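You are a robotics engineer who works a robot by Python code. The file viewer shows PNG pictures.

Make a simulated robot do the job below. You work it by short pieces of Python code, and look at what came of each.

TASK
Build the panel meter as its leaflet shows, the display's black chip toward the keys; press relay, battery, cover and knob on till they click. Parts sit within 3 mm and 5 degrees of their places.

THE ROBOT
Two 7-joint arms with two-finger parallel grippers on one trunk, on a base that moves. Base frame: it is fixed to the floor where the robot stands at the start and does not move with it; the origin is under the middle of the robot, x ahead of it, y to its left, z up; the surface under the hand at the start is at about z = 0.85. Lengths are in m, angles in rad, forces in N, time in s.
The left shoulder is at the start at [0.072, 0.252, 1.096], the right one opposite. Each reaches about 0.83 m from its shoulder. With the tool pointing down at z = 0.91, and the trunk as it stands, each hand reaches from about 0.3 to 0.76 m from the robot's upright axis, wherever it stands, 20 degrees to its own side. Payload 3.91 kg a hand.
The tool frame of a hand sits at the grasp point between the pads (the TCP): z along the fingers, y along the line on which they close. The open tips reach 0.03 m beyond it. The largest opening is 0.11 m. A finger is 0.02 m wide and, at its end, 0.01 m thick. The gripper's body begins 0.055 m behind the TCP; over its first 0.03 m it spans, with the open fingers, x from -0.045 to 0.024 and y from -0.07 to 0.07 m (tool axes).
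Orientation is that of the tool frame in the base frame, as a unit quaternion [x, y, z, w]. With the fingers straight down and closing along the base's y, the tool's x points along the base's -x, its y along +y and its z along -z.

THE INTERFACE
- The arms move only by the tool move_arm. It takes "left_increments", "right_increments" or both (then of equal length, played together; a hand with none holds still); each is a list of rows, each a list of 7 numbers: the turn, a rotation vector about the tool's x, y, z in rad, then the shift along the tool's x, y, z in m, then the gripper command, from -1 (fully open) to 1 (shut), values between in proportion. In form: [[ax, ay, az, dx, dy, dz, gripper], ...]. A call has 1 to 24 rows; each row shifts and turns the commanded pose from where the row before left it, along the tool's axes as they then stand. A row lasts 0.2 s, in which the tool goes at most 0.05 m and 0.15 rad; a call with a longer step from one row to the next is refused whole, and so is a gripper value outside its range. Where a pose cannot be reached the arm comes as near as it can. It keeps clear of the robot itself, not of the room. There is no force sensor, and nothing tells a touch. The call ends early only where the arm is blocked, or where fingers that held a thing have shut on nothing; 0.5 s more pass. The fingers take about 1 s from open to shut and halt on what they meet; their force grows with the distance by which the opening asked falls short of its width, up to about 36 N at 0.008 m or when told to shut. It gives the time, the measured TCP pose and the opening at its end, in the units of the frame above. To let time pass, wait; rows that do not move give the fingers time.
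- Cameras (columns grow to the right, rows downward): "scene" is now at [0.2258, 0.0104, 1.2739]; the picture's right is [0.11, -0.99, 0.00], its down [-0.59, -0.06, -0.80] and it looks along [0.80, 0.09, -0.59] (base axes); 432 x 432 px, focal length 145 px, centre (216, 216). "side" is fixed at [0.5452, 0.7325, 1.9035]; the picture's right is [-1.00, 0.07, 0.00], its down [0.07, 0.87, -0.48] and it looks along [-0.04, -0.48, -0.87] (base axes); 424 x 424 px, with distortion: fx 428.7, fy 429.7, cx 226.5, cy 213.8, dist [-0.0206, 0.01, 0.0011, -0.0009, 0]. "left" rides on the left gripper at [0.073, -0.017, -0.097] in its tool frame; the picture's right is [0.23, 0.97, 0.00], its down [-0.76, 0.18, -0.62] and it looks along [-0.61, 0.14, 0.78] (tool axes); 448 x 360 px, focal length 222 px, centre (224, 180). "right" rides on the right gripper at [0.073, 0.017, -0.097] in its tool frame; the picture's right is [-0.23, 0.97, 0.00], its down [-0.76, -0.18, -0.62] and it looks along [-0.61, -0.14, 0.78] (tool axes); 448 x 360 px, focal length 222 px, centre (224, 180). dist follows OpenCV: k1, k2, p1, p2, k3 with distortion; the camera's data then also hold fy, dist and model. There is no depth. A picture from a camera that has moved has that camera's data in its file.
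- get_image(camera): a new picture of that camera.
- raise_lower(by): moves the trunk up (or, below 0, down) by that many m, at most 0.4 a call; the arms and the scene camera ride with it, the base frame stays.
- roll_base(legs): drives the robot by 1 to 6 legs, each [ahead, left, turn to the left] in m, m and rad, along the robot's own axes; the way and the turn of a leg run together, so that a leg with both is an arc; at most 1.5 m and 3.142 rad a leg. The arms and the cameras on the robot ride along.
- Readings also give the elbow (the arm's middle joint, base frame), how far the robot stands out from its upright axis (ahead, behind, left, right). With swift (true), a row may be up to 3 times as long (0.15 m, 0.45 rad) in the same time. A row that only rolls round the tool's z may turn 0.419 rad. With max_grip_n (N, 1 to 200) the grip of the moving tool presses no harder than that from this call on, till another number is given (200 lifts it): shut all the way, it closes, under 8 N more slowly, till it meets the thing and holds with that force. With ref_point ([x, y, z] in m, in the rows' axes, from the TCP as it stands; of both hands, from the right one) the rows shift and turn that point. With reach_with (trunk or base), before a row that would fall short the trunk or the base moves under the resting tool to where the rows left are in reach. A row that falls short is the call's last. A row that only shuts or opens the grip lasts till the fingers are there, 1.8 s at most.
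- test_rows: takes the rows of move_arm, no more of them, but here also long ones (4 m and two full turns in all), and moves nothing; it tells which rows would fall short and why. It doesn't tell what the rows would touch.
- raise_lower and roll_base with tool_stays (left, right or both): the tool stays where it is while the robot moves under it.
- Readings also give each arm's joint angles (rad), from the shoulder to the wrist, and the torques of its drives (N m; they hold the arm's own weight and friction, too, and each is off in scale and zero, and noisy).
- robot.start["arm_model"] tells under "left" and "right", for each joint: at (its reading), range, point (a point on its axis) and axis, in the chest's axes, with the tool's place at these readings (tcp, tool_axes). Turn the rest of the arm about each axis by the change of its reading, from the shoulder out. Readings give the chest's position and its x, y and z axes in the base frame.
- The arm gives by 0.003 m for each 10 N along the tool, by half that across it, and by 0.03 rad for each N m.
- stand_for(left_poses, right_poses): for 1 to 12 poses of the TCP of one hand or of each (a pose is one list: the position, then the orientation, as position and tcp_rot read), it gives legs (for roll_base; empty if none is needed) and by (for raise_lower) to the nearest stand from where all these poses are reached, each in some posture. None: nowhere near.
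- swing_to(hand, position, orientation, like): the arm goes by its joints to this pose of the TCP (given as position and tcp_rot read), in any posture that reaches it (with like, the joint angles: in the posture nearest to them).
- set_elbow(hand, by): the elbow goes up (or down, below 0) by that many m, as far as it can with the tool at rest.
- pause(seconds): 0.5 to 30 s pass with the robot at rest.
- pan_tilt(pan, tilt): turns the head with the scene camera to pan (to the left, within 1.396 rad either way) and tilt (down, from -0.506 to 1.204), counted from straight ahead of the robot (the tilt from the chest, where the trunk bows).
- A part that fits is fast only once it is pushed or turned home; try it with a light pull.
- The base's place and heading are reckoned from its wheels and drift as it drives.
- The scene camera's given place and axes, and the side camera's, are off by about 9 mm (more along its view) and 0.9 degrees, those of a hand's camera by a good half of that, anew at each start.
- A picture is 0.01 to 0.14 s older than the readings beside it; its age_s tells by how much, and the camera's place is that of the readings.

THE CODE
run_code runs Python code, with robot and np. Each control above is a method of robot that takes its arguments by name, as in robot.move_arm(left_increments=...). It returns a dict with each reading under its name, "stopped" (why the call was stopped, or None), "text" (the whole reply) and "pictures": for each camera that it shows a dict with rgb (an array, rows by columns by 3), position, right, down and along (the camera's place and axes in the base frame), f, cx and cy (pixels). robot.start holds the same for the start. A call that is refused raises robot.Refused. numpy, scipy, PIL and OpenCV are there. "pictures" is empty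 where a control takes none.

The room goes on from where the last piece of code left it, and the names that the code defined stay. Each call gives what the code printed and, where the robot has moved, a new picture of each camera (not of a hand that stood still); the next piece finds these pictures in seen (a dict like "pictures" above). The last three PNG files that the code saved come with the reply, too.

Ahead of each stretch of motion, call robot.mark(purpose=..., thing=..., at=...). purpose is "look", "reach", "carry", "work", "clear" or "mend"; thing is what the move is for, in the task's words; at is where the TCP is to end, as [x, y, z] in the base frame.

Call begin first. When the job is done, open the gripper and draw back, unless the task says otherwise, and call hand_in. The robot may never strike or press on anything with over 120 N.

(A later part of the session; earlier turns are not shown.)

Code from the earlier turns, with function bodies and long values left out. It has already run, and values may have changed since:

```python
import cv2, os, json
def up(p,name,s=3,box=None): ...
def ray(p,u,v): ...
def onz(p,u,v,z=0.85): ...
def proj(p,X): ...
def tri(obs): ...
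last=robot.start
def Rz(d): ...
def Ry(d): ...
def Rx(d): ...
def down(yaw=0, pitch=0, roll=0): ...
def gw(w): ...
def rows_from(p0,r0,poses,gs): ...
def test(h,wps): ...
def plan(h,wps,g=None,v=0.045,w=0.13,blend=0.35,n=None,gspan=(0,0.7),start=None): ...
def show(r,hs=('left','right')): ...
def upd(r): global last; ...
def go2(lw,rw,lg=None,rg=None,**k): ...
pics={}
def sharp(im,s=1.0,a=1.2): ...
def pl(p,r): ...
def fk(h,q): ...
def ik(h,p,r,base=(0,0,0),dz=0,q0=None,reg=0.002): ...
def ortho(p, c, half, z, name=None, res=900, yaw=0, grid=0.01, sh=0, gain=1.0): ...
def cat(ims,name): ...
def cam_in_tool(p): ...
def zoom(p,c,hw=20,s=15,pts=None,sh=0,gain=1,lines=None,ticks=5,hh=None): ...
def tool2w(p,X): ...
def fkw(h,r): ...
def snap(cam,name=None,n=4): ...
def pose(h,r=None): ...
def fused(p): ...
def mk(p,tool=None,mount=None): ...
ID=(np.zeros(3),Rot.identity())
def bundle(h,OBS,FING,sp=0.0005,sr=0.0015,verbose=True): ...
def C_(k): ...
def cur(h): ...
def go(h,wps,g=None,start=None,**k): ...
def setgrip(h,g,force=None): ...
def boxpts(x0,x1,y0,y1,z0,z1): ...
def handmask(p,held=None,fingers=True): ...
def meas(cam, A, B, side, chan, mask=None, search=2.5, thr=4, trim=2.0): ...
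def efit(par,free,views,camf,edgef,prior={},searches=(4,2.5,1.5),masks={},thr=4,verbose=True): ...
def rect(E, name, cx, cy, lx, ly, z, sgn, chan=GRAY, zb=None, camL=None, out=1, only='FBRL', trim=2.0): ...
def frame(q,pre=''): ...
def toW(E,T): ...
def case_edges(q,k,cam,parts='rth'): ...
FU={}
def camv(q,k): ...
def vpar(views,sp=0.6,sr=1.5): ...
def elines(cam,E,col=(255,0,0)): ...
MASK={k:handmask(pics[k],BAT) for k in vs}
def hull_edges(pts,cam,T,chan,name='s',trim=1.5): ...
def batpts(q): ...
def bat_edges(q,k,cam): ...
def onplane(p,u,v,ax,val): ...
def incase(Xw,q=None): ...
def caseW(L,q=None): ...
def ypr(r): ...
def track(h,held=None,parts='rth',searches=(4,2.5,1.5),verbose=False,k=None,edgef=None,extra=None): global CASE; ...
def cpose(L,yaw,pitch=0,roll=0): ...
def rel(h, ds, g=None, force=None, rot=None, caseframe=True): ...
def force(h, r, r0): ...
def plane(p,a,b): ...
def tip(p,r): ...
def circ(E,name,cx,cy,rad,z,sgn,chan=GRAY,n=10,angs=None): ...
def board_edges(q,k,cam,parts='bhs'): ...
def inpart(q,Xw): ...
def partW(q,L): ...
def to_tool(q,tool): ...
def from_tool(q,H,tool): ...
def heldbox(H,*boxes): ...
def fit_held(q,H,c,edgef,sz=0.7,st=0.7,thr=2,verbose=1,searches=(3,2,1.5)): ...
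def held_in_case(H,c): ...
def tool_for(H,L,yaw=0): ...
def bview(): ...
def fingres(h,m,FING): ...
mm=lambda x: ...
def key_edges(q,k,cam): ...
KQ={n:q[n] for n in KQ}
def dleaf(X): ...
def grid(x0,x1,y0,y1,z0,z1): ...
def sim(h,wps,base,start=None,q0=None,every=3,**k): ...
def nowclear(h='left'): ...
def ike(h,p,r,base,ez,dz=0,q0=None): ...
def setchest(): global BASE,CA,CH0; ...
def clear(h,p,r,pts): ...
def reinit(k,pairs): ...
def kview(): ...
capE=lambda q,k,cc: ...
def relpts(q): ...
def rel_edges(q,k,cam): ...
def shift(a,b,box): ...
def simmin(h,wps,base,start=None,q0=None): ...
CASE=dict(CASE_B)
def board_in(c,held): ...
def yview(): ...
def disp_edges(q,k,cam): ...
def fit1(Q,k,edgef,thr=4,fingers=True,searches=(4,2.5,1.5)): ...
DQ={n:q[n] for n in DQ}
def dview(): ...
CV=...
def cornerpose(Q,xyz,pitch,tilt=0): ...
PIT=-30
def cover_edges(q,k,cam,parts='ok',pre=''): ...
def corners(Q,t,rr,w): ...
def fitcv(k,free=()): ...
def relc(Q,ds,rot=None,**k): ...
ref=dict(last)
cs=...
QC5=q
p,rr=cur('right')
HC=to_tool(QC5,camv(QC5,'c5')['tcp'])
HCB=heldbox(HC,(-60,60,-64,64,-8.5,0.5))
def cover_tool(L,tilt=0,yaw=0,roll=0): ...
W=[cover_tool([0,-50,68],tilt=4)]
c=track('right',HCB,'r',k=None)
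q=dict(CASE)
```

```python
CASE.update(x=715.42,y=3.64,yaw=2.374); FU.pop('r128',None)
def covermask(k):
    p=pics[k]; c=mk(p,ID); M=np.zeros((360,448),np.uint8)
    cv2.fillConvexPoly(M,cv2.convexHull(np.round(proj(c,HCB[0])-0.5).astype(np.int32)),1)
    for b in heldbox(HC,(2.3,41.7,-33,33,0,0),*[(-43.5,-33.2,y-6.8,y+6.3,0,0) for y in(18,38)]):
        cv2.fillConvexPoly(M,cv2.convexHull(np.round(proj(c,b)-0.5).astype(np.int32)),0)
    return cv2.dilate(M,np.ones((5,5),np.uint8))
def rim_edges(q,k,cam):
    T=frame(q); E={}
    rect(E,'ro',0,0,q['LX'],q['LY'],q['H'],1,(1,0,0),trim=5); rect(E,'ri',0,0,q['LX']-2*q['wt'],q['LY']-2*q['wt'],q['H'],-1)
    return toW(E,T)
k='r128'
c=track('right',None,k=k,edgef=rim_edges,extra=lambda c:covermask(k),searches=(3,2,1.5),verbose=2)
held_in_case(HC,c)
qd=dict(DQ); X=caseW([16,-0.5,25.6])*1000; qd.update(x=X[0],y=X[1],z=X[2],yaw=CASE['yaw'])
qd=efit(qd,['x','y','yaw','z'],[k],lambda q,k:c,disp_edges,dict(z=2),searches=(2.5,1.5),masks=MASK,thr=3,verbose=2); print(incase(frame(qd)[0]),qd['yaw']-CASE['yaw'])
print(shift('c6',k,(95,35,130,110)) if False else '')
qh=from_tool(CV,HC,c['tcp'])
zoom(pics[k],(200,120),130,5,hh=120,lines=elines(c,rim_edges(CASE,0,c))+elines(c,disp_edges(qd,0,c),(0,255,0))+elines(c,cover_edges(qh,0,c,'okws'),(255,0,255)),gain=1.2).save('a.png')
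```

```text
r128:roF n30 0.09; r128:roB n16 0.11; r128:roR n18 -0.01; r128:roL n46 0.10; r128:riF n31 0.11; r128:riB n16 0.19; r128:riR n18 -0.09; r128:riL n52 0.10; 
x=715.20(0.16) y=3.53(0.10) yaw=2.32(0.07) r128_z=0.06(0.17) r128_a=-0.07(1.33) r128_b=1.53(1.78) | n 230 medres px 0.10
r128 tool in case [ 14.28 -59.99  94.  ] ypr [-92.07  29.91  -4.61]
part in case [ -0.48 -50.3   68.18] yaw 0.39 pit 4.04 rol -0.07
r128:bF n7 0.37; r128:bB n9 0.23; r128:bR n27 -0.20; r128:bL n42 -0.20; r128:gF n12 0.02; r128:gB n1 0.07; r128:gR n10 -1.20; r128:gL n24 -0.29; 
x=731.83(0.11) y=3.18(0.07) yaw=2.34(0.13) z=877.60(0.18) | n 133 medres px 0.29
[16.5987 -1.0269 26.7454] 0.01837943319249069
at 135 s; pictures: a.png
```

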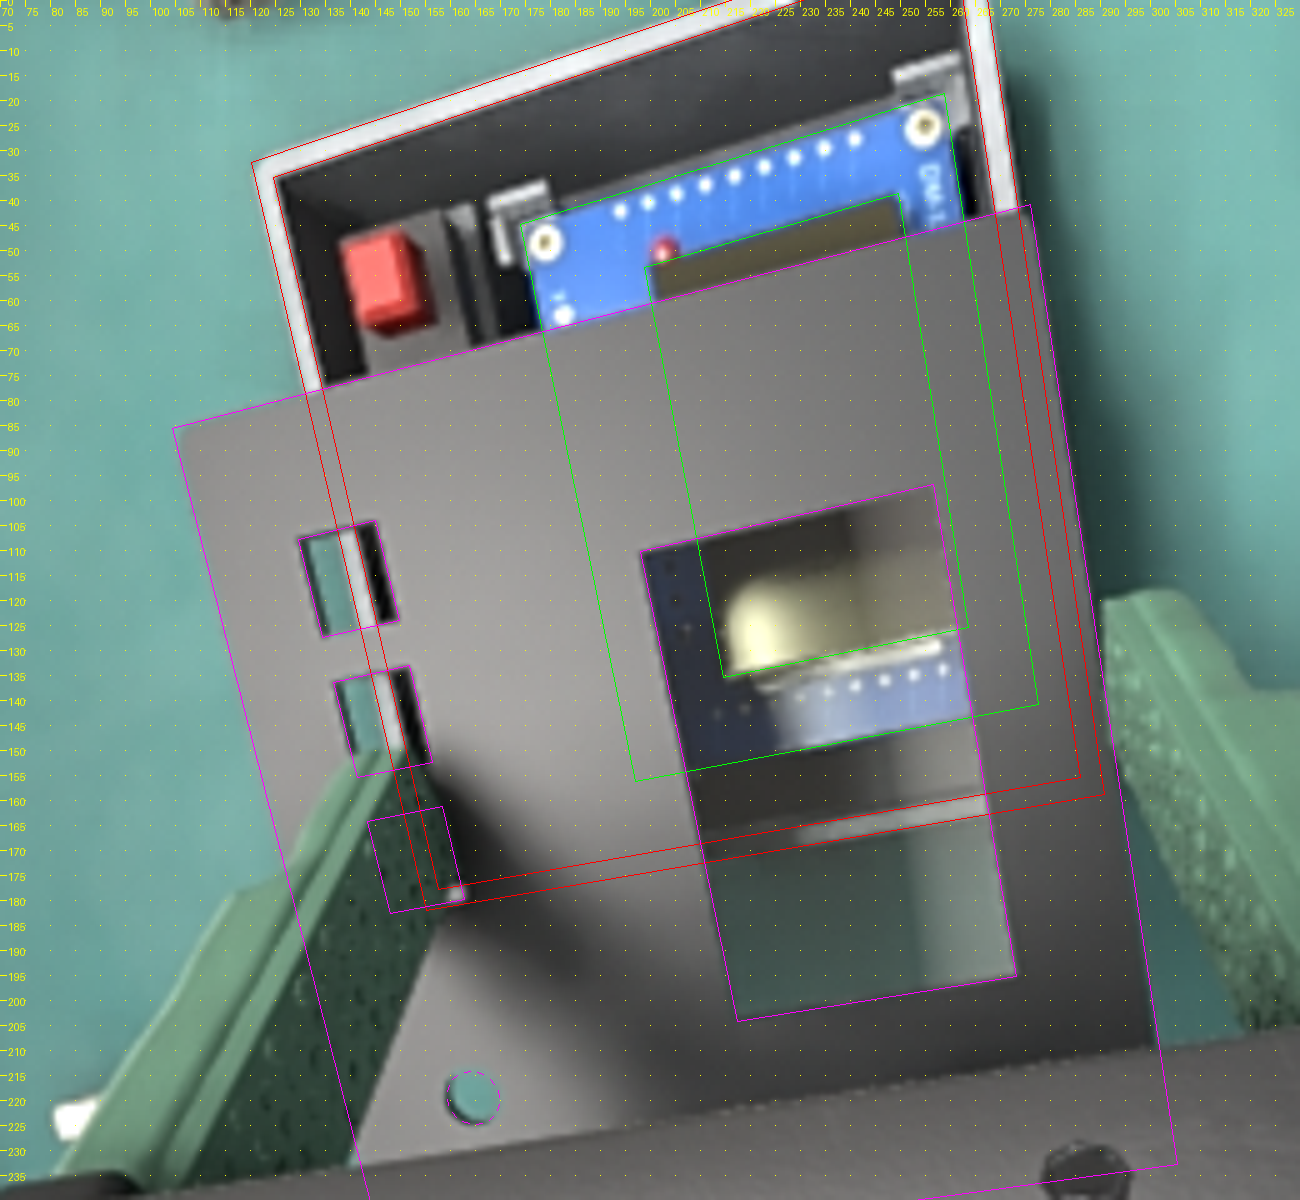

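```python
QD2=qd; CREF=c
W=[cover_tool([0.3,0,62],tilt=4),cover_tool([0.3,0,51],tilt=4)]
simmin('right',W,BASE)
r=go('right',W,v=0.02,start=c['tcp'],blend=0.2)
k='c7'; snap('right',k,4); c=camv({},k); held_in_case(HC,c)
def inner_edges(q,k,cam):
    T=frame(q); E={}
    circ(E,'sh',-39,-38,3,48,1,n=12)
    for i in range(3): rect(E,'kc%d'%i,-38.7,17.6+20*(i-1),10,12,41,1)
    return toW(E,T)
qh=from_tool(CV,HC,c['tcp'])
zoom(pics[k],(200,135),110,6,hh=105,lines=elines(c,disp_edges(QD2,0,c),(0,255,0))+elines(c,inner_edges(CASE,0,c))+elines(c,cover_edges(qh,0,c,'o'),(255,0,255)),gain=1.2).save('a.png')
cat([zoom(pics[k],(164,219),14,25,gain=1.3,lines=elines(c,inner_edges(CASE,0,c))),zoom(pics[k],(145,130),20,12,hh=32,gain=1.3),zoom(pics[k],(235,150),45,6,hh=60,gain=1.8)],'b.png')
```

```text
{'upper': 181, 'fore': 85, 'wrist': 60, 'neck': 82, 'body': 54, 'cam': 76} err 0.0 [ 1.93  0.2  -1.33  1.36 -1.47  1.3  -0.48] [ 0.59 -0.36  1.05]
t 136.7 stopped None base [0.191, -0.0726, -0.008] chest [0.2437, -0.0708, 1.1048]
right [ 0.7325 -0.0056  0.9265] ypr [-90.18  29.89  -4.41] w 0.0915 elbow [0.5876, -0.362, 1.0466] 
   q [1.929, 0.194, -1.33, 1.356, -1.478, 1.3, -0.487] tq [16.25, -0.26, 4.76, -0.02, 0.38, -0.83, -0.04]
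part in case [ 2.63 -0.08 49.46] yaw -0.12 pit 3.86 rol -0.07
at 137 s; pictures: scene, right, side, a.png, b.png
```

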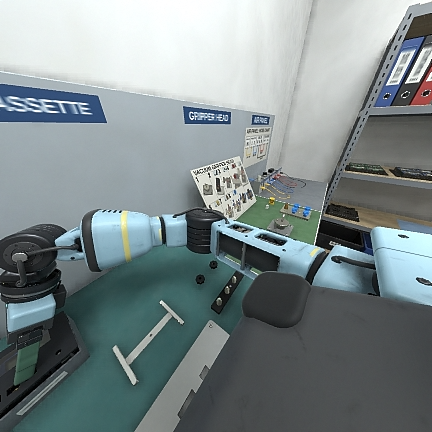

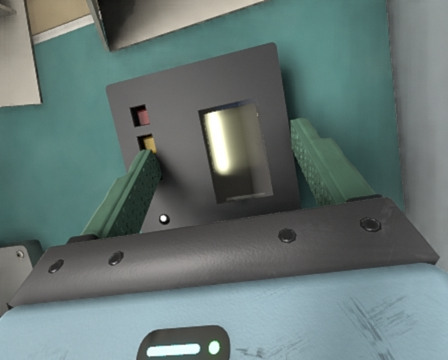

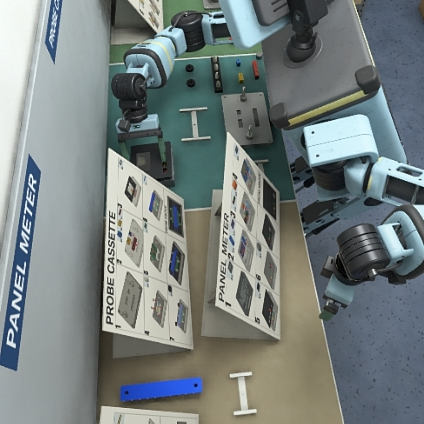

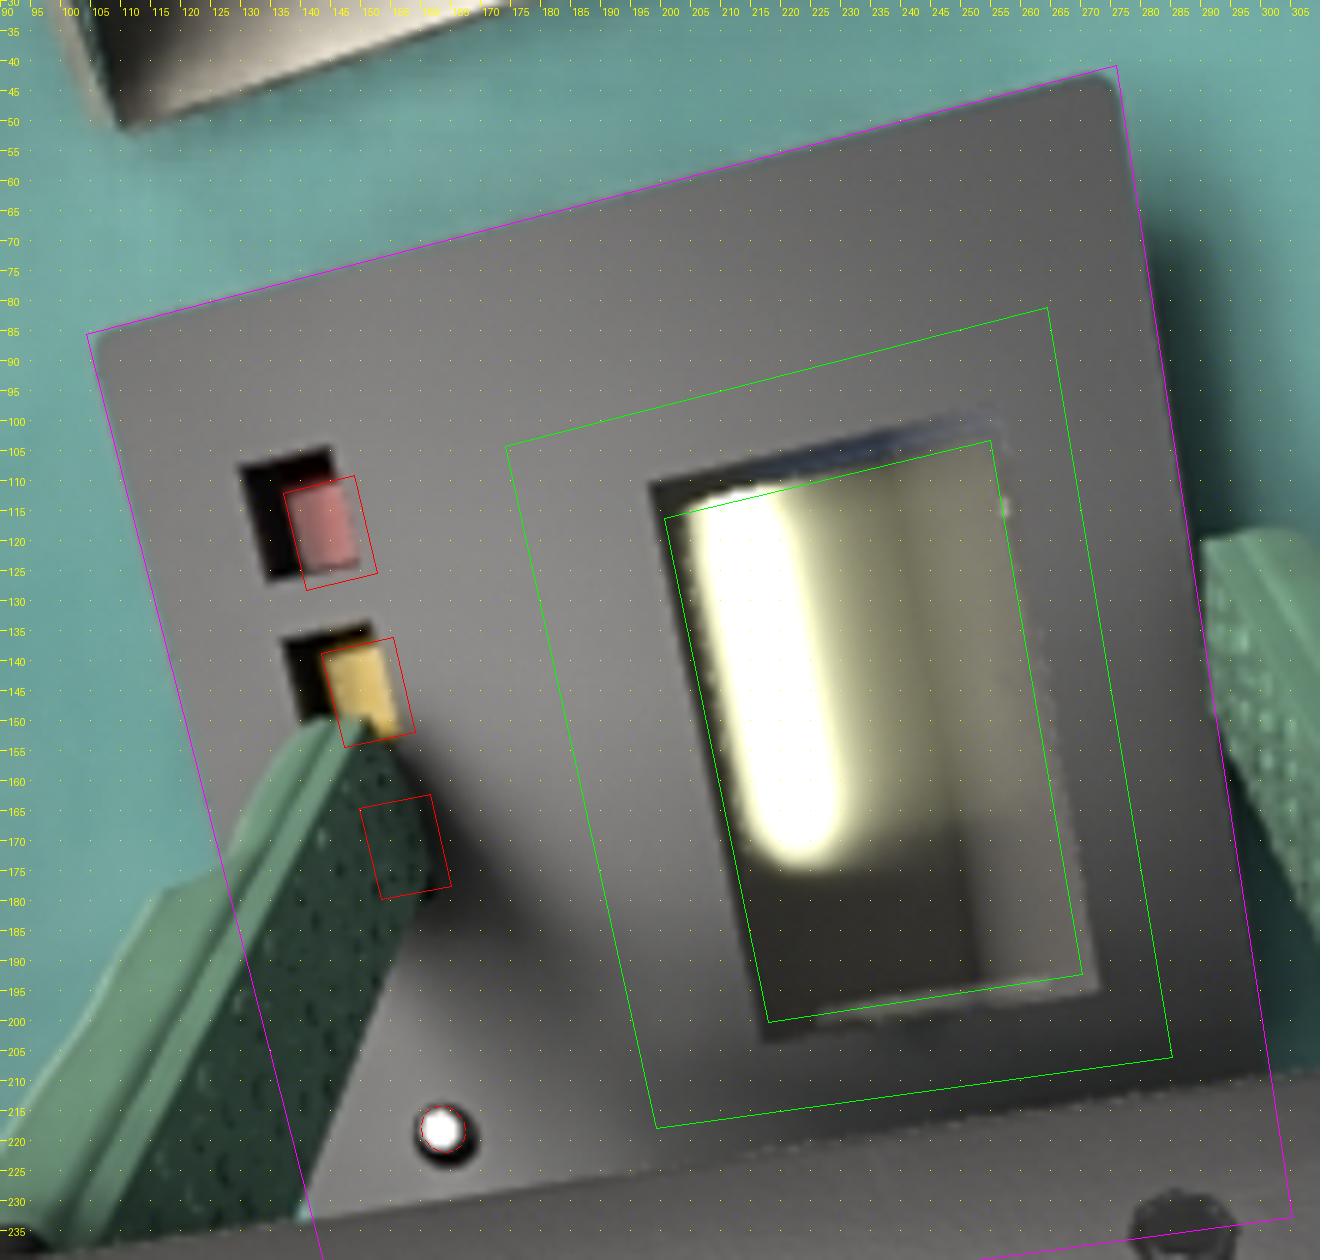

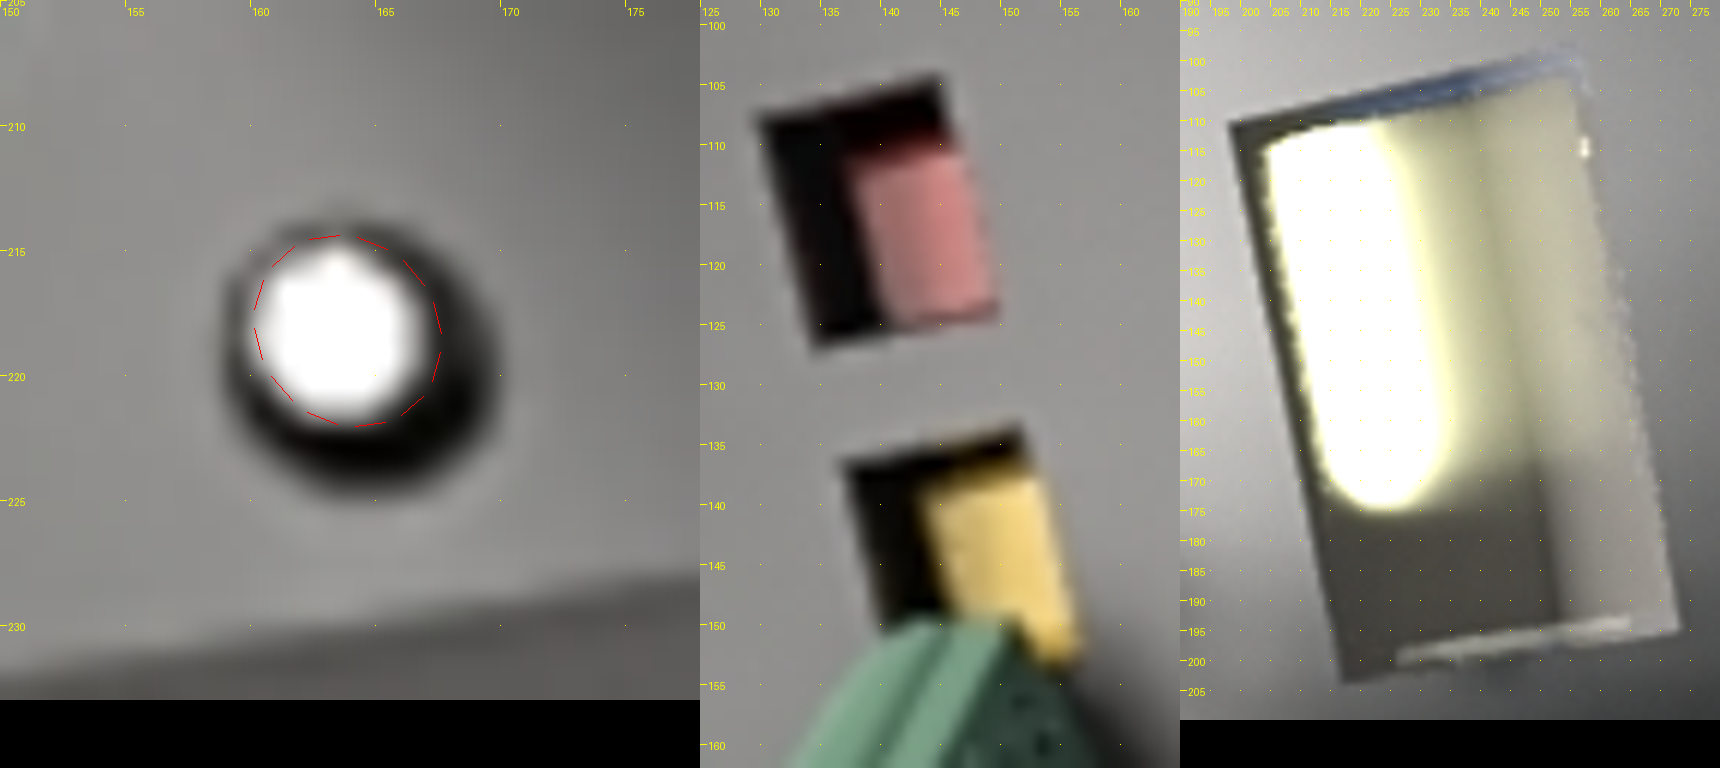

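```python
def shaftpx(k,c):
    im=np.asarray(pics[k]['rgb'],float).mean(2); u0,v0=proj(c,caseW([-39,-38,48]))[0]
    yy,xx=np.mgrid[:360,:448]+0.5; m=(np.hypot(xx-u0,yy-v0)<6); top=im[m].max(); wv=np.clip(im-(0.55*top),0,0.2*top)*m
    u,v=(xx*wv).sum()/wv.sum(),(yy*wv).sum()/wv.sum()
    X=incase(onz(c,u,v,caseW([0,0,48])[2])); print('shaft seen at',X.round(2),'top',round(top)); return X
def look(k):
    snap('right',k,4); c=camv({},k); L,_=held_in_case(HC,c); X=shaftpx(k,c)
    qh=from_tool(CV,HC,c['tcp'])
    cat([zoom(pics[k],(200,135),110,4,hh=105,lines=elines(c,disp_edges(QD2,0,c),(0,255,0))+elines(c,inner_edges(CASE,0,c))+elines(c,cover_edges(qh,0,c,'o'),(255,0,255)),gain=1.2),zoom(pics[k],(164,219),12,20,gain=1.3,lines=elines(c,inner_edges(CASE,0,c))),zoom(pics[k],(145,130),20,12,hh=32,gain=1.3,lines=elines(c,inner_edges(CASE,0,c)))],'a.png')
    return c,L
r=rel('right',[[-2.2,0.1,0]])
c,L=look('c8')
```

```text
t 137.3 stopped None base [0.191, -0.0726, -0.008] chest [0.2437, -0.0707, 1.1048]
right [ 0.7299 -0.0049  0.9267] ypr [-90.06  29.96  -4.48] w 0.0915 elbow [0.5863, -0.36, 1.047] 
   q [1.929, 0.195, -1.33, 1.367, -1.478, 1.3, -0.48] tq [16.63, 0.35, 4.99, -0.15, 0.34, -0.8, -0.06]
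part in case [-0.21  0.54 49.96] yaw 0.02 pit 3.93 rol -0.02
shaft seen at [-40.01 -38.13  48.  ] top 255
at 137 s; pictures: scene, side, a.png
```

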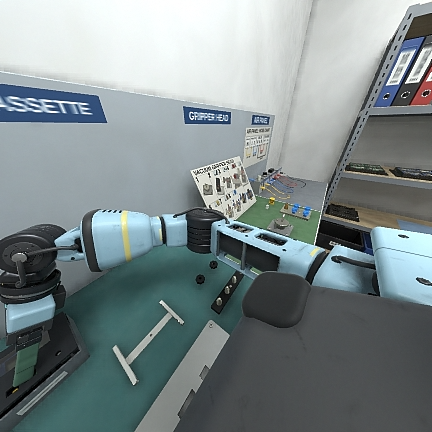

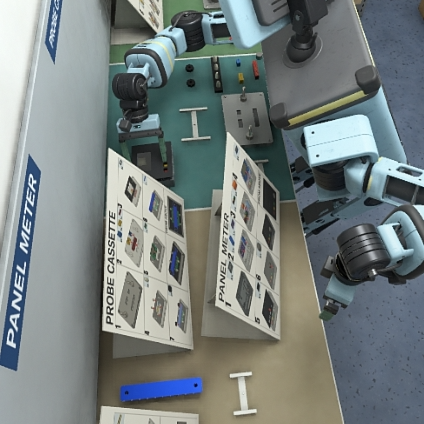

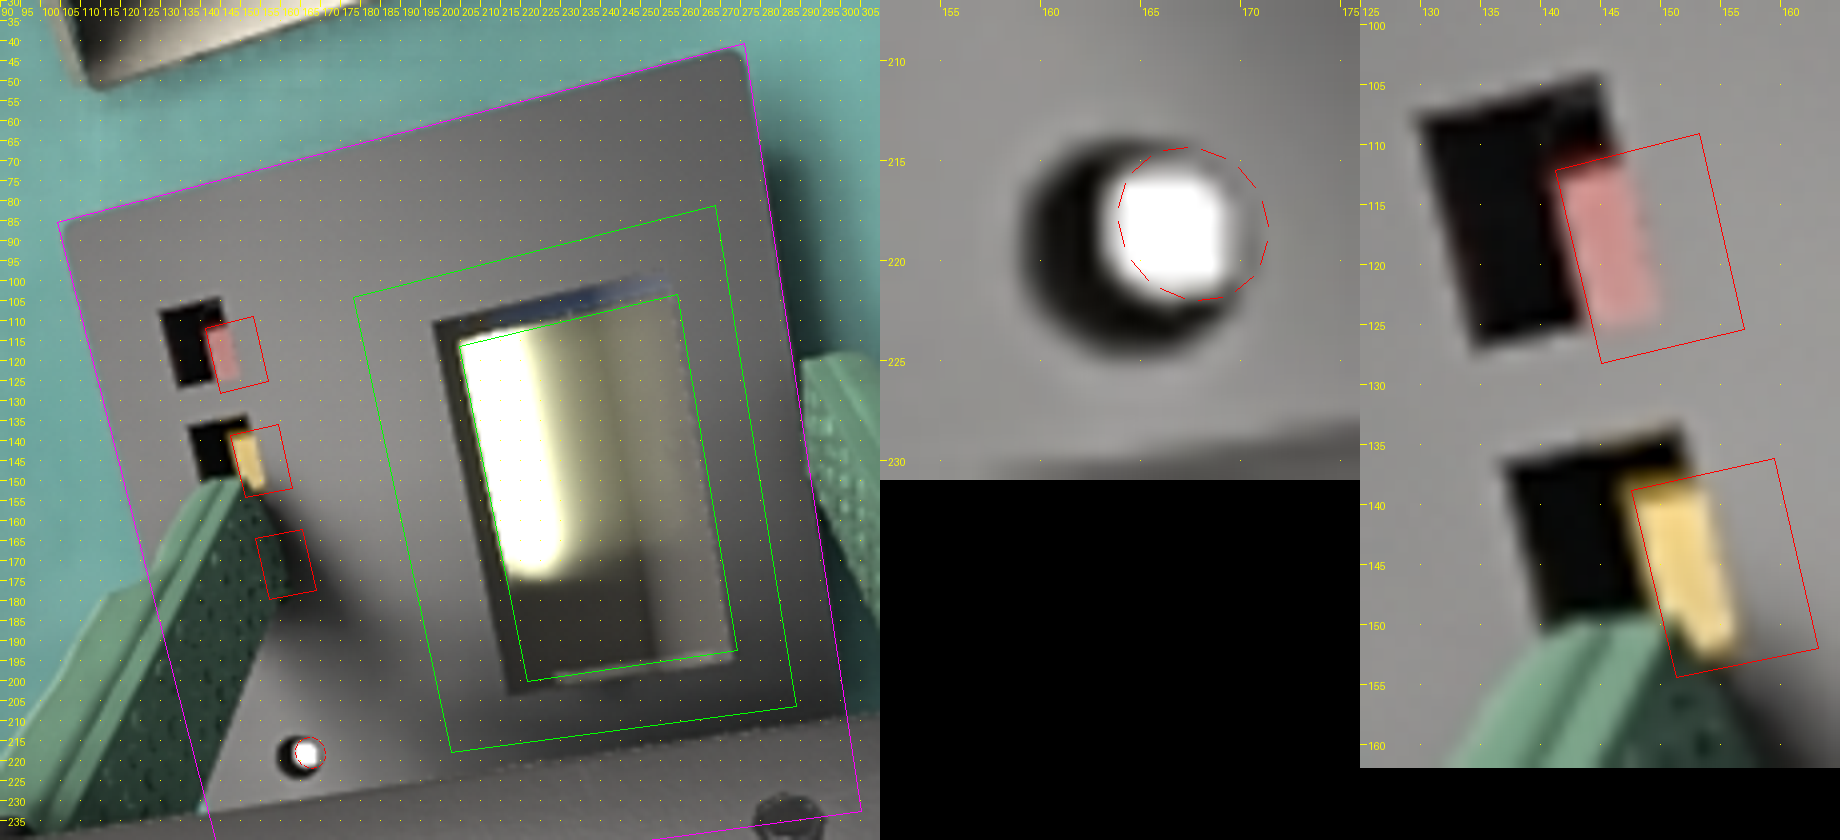

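```python
ref=dict(last)
r=rel('right',[[0.05,-0.55,-1.0],[0,0,-2.6]])
c,L=look('c9'); print(force('right',last,ref))
```

```text
t 138.1 stopped None base [0.191, -0.0726, -0.008] chest [0.2421, -0.0702, 1.1043]
right [ 0.7288 -0.0052  0.9225] ypr [-90.13  30.01  -4.52] w 0.0915 elbow [0.5859, -0.3618, 1.047] 
   q [1.934, 0.202, -1.353, 1.37, -1.464, 1.279, -0.483] tq [16.6, -0.59, 4.59, -0.72, 0.26, -0.62, -0.08]
part in case [-0.95  0.4  45.98] yaw -0.03 pit 3.94 rol 0.01
shaft seen at [-39.91 -37.34  48.  ] top 255
[-0.0469 -0.0648  0.9871]
at 138 s; pictures: scene, right, side, a.png
```

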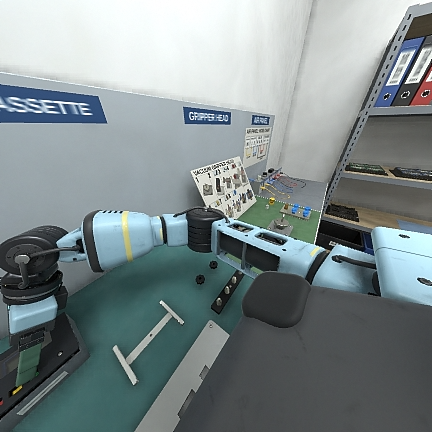

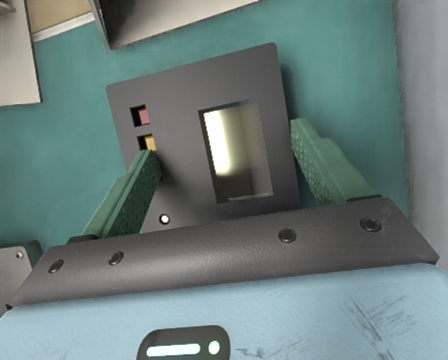

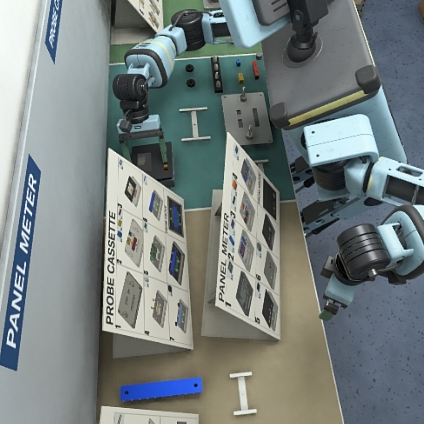

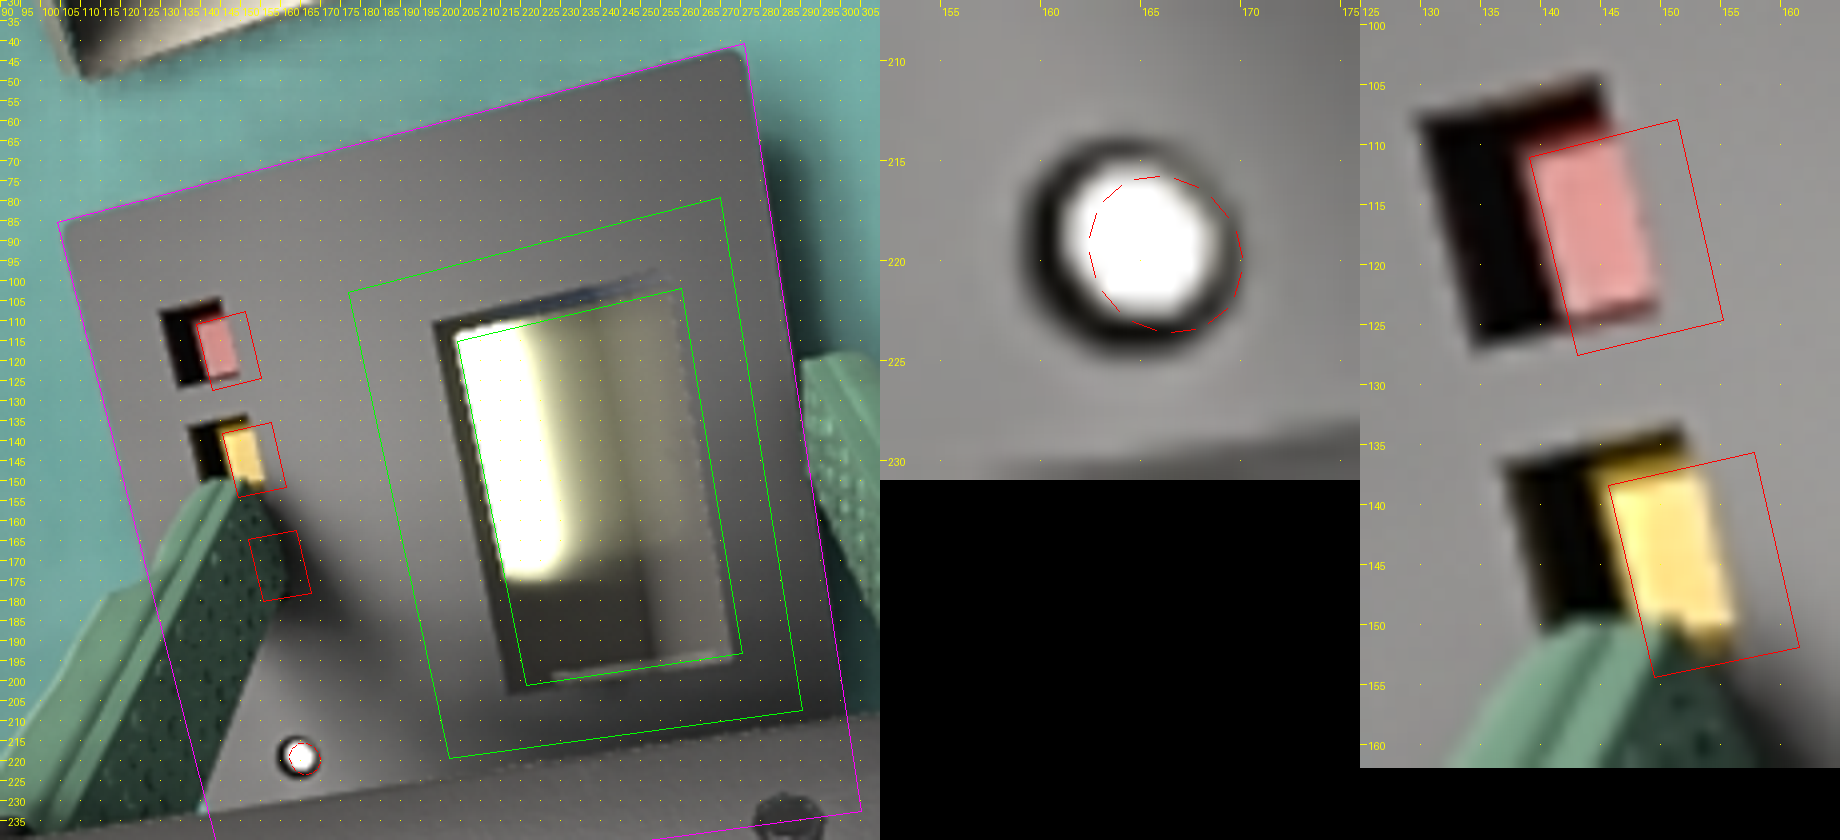

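```python
print(shift(pics['c8'],pics['c9'],(95,70,125,100)),shift(pics['c8'],pics['c9'],(255,35,278,60)))
r=rel('right',[[0.3,0.1,-2.7]])
c,L=look('c10'); print(force('right',last,ref))
print(shift(pics['c8'],pics['c10'],(95,70,125,100)),shift(pics['c8'],pics['c10'],(255,35,278,60)))
snap('scene','s5',4); snap('side','d5',4)
cat([zoom(pics['s5'],(50,370),55,7,hh=62,gain=1.5),zoom(pics['d5'],(150,160),36,12,gain=1.5)],'b.png')
```

```text
[ 0.0358 -0.0501] [ 0.0358 -0.0072]
t 138.4 stopped None base [0.191, -0.0726, -0.008] chest [0.242, -0.0702, 1.1043]
right [ 0.7291 -0.0052  0.921 ] ypr [-90.14  29.98  -4.5 ] w 0.0915 elbow [0.5869, -0.3623, 1.0463] 
   q [1.932, 0.202, -1.354, 1.368, -1.466, 1.278, -0.485] tq [15.34, -0.7, 4.28, -1.36, 0.3, -0.65, -0.16]
part in case [-0.96  0.14 44.28] yaw -0.06 pit 3.92 rol -0.01
shaft seen at [-39.7  -37.57  48.  ] top 255
[-0.3413 -0.8723  2.5919]
[ 0.3986 -0.0845] [ 0.0957 -0.0497]
at 138 s; pictures: scene, side, a.png, b.png
```

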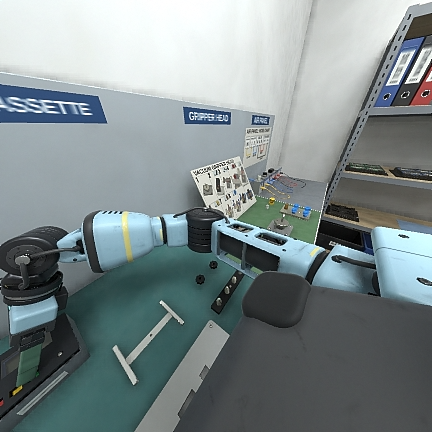

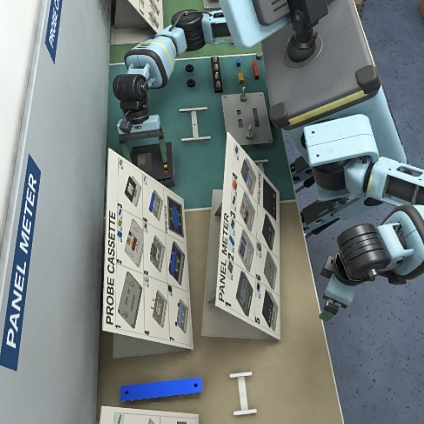

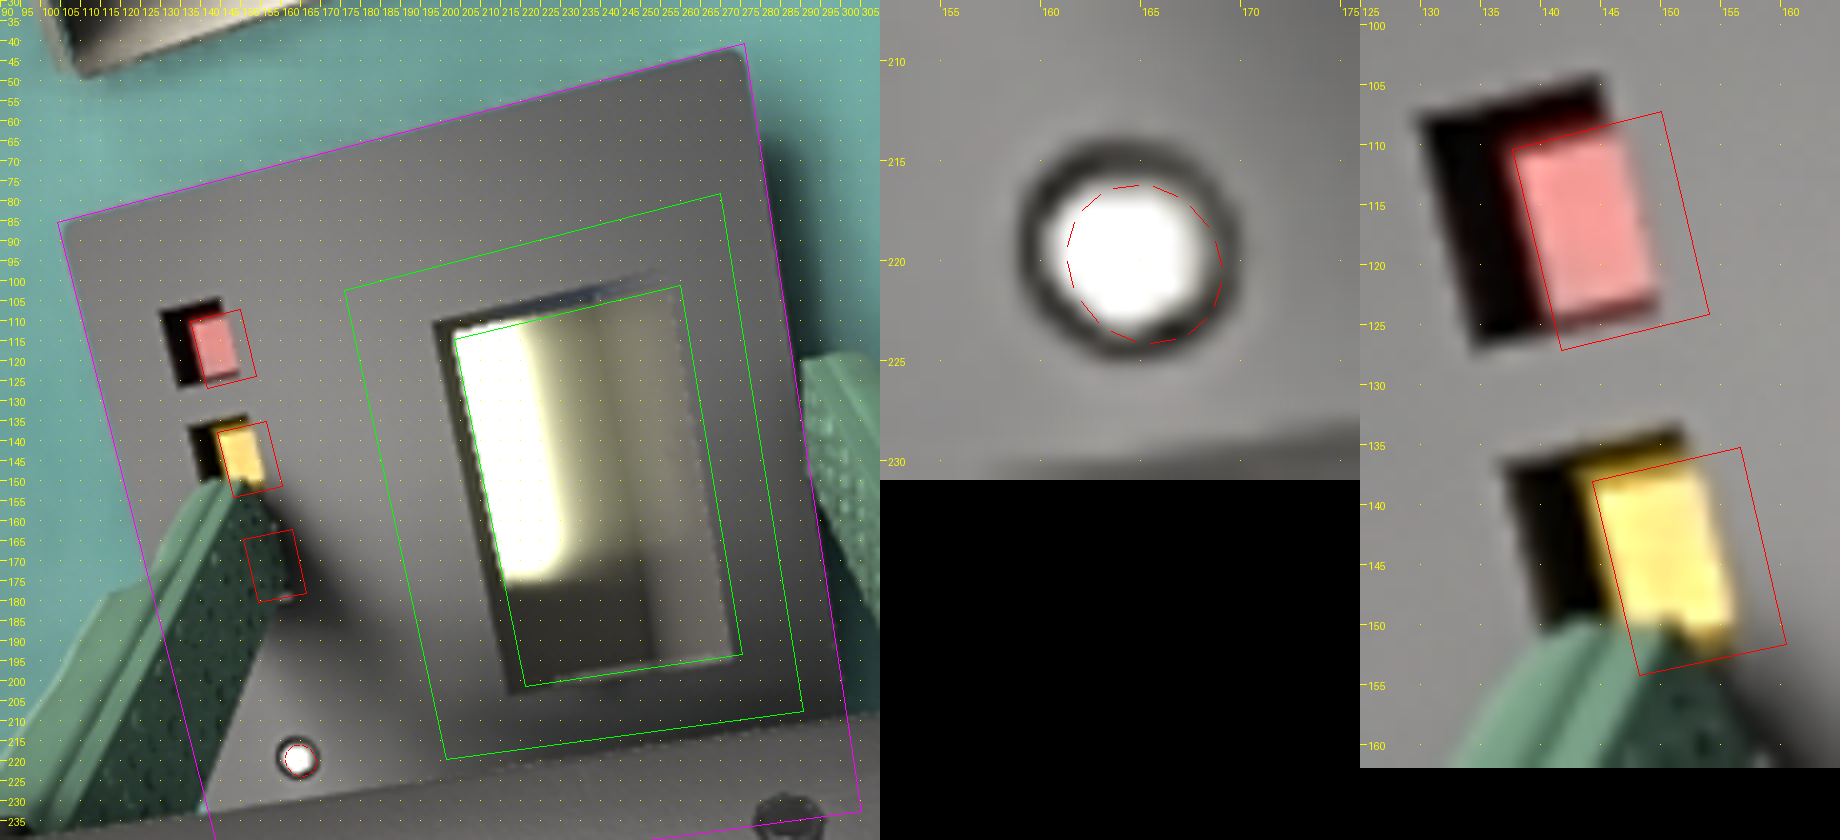

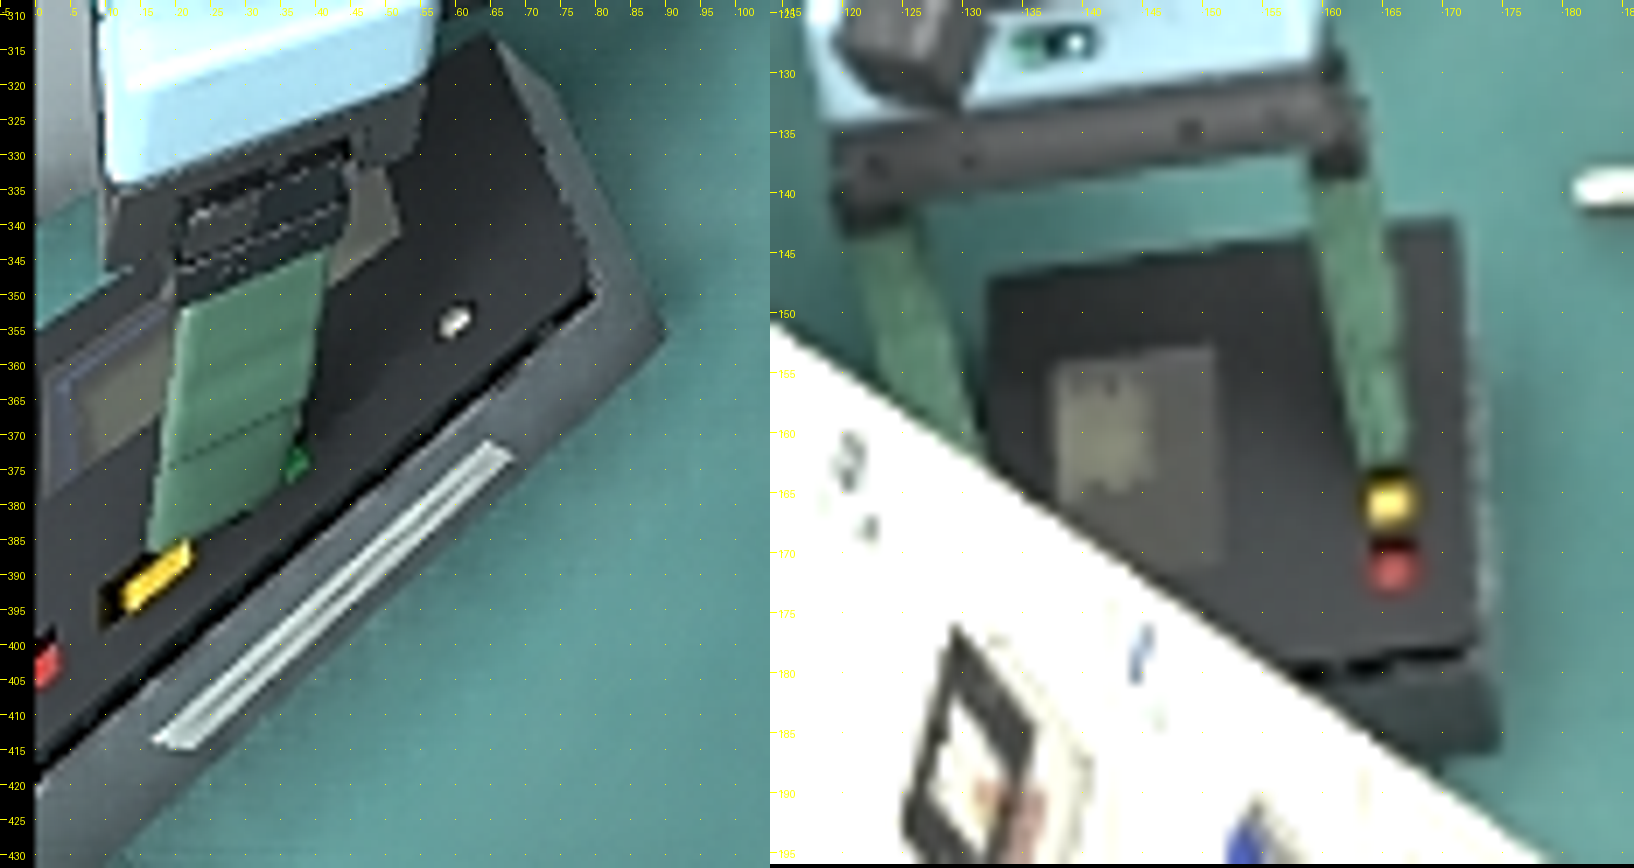

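```python
r=setgrip('right',gw(0.0947))
k='c11'; snap('right',k,4); c=camv({},k)
def fitcover(k,c,z0=39,free=('x','y','z','yaw','pit','rol'),parts='o',searches=(6,3,1.5),pit=0):
    q=dict(CV); X=caseW([0,0,z0])*1000; q.update(x=X[0],y=X[1],z=X[2],yaw=CASE['yaw'],pit=pit,rol=0)
    q=efit(q,list(free),[k],lambda q,k:c,lambda q,k,c:cover_edges(q,k,c,parts),dict(pit=3,rol=1.0),searches=searches,masks={k:handmask(pics[k])},thr=2,verbose=2)
    print('cover in case',incase(frame(q)[0]).round(2),round(q['yaw']-CASE['yaw'],2)); return q
q=fitcover(k,c)
cat([zoom(pics[k],(200,135),110,4,hh=105,lines=elines(c,cover_edges(q,0,c,'okws'),(255,0,255)),gain=1.2),zoom(pics[k],(150,165),35,7,hh=65,gain=1.3)],'a.png')
snap('scene','s6',4); snap('side','d6',4)
cat([zoom(pics['s6'],(50,370),55,7,hh=62,gain=1.5),zoom(pics['d6'],(150,160),36,12,gain=1.5)],'b.png')
```

```text
t 139.1 stopped None base [0.191, -0.0726, -0.008] chest [0.242, -0.0703, 1.1043]
right [ 0.7295 -0.0056  0.9205] ypr [-90.39  30.08  -4.75] w 0.0944 elbow [0.5869, -0.3623, 1.0463] 
   q [1.93, 0.202, -1.353, 1.365, -1.464, 1.279, -0.487] tq [15.99, -0.16, 3.77, -0.66, 0.26, -0.4, -0.21]
c11:oF n31 0.01; c11:oB n57 -0.01; c11:oL n80 0.00; 
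x=715.28(0.06) y=3.71(0.11) z=890.79(0.23) yaw=2.36(0.07) pit=0.04(0.21) rol=-0.21(0.22) | n 170 medres px 0.10
cover in case [ 0.09  0.17 39.94] 0.04
at 139 s; pictures: scene, side, a.png, b.png
```

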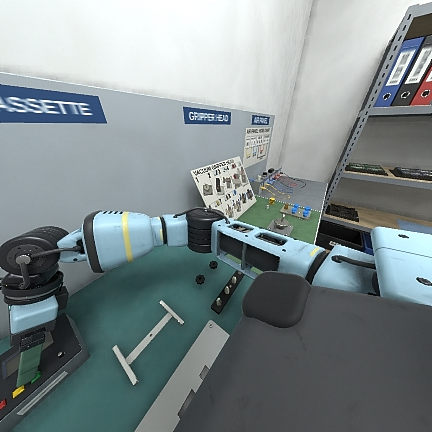

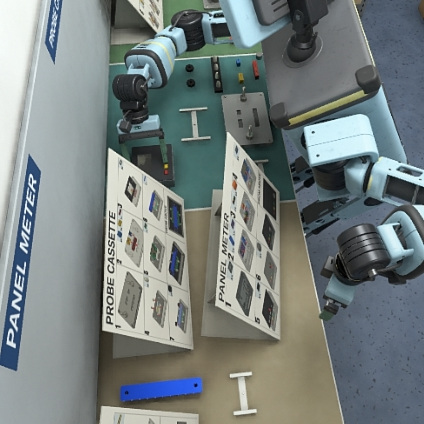

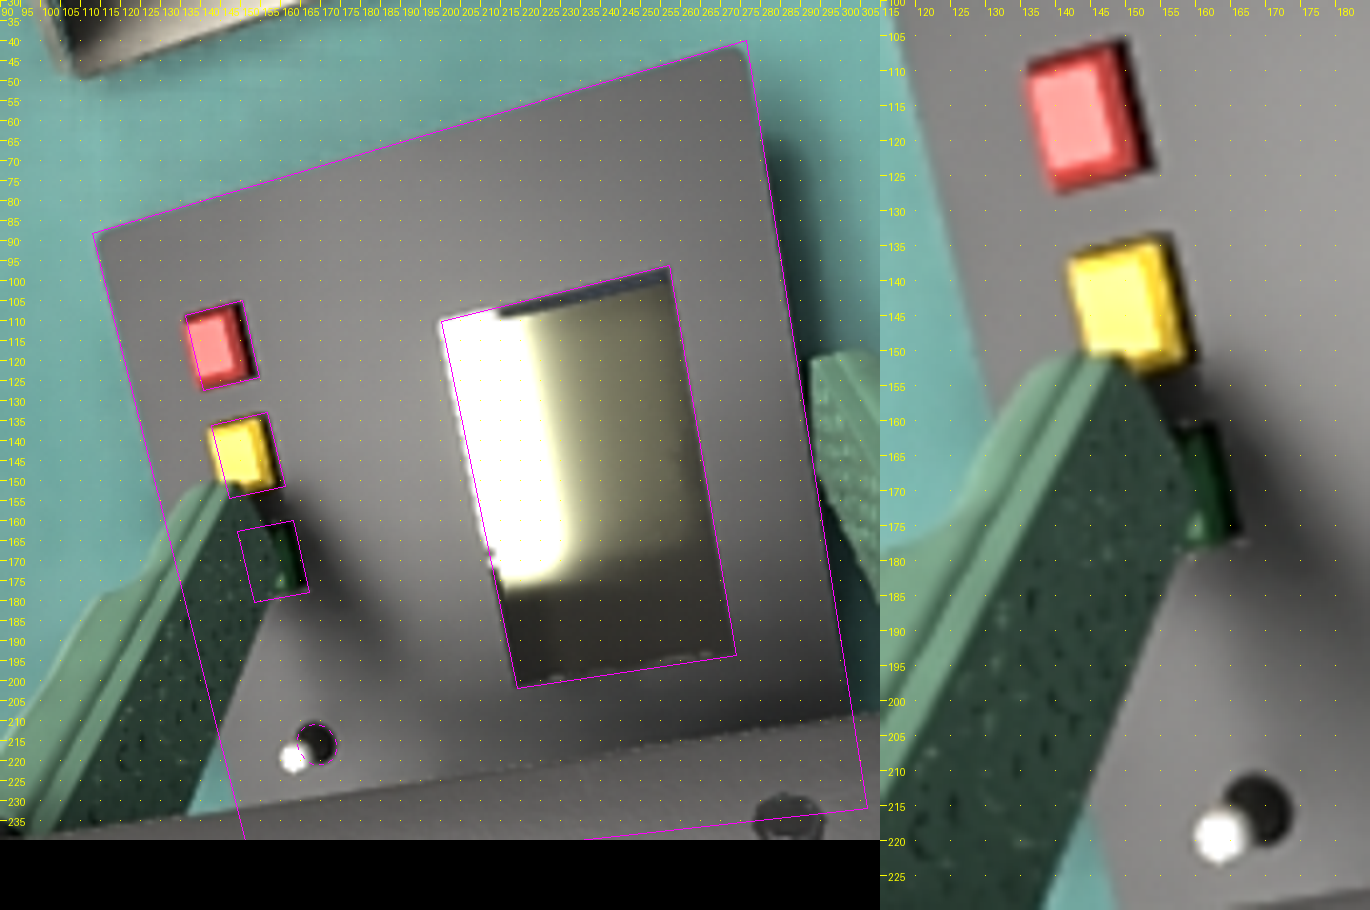

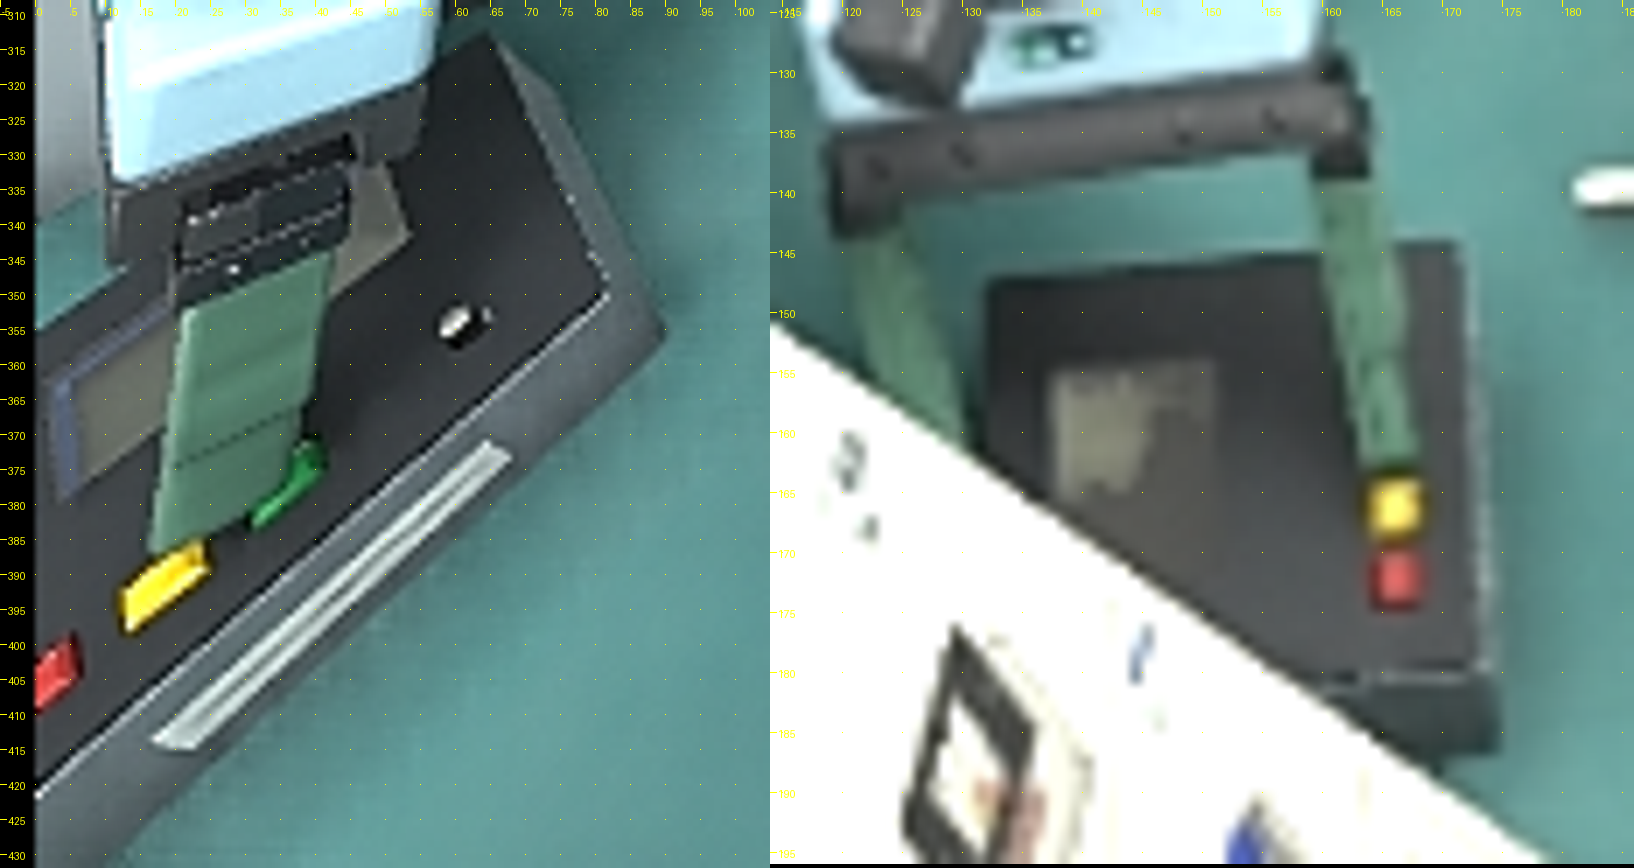

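```python
QPRE=q
robot.mark(purpose='work',thing='cover',at=[float(v) for v in cornerpose(CASE,[11.5,0,38.5],-10)[0]])
W=[cornerpose(CASE,[13.2,-3.5,51],-26),cornerpose(CASE,[11.5,-0.5,46],-10)]
simmin('right',W+[cornerpose(CASE,[11.5,-0.5,36],-10)],BASE)
rows,poses,_=plan('right',W,g=gw(0.066),start=cur('right'),v=0.006,w=0.1,gspan=(0.6,1),blend=0.2)
for (p,rr),row in zip(poses,rows): print(corners(CASE,p,rr,0.0944),round(row[6],2))
r=go('right',W,g=gw(0.066),v=0.006,w=0.1,gspan=(0.6,1),blend=0.2,force=200)
k='c12'; snap('right',k,4); c=camv({},k); q=fitcover(k,c,40,searches=(3,2,1.5)); print(corners(q,*c['tcp'],pics[k]['w']))
snap('scene','s7',6); snap('side','d7',6)
```

```text
{'upper': 201, 'fore': 87, 'wrist': 63, 'neck': 82, 'body': 57, 'cam': 18} err 0.0 [ 2.07  0.02 -1.5   1.24 -1.55  1.47 -0.4 ] [ 0.59 -0.3   1.09]
[array([-34.78,  -3.44,  44.47]), array([59.47, -3.86, 39.27])] -0.72
[array([-34.33,  -3.46,  48.42]), array([60.05, -3.66, 46.38])] -0.72
[array([-34.22,  -3.12,  50.22]), array([60.18, -3.12, 50.21])] -0.72
[array([-34.8 ,  -2.08,  48.33]), array([59.6 , -2.08, 48.33])] -0.2
[array([-35.4 ,  -1.03,  46.7 ]), array([59.  , -1.03, 46.7 ])] -0.2
[array([-35.7,  -0.5,  46. ]), array([58.7, -0.5, 46. ])] -0.2
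t 140.7 stopped None base [0.191, -0.0726, -0.008] chest [0.242, -0.0701, 1.1043]
right [0.725  0.0095 0.9282] ypr [-87.62   9.79   0.3 ] w 0.0664 elbow [0.5916, -0.3028, 1.0931] 
   q [2.086, 0.016, -1.487, 1.243, -1.548, 1.485, -0.394] tq [16.69, 0.69, 4.3, -1.26, 0.08, -0.51, -0.04]
c12:oF n31 -0.01; c12:oB n28 -0.02; c12:oL n91 -0.00; 
x=715.12(0.92) y=4.14(0.06) z=890.86(1.46) yaw=2.33(0.06) pit=0.00(2.89) rol=-0.23(0.36) | n 152 medres px 0.10
cover in case [-0.05  0.61 40.01] 0.01
[array([-22.66,   0.15,   5.73]), array([43.74,  0.13,  6.06])]
at 141 s; pictures: scene, right, side
```

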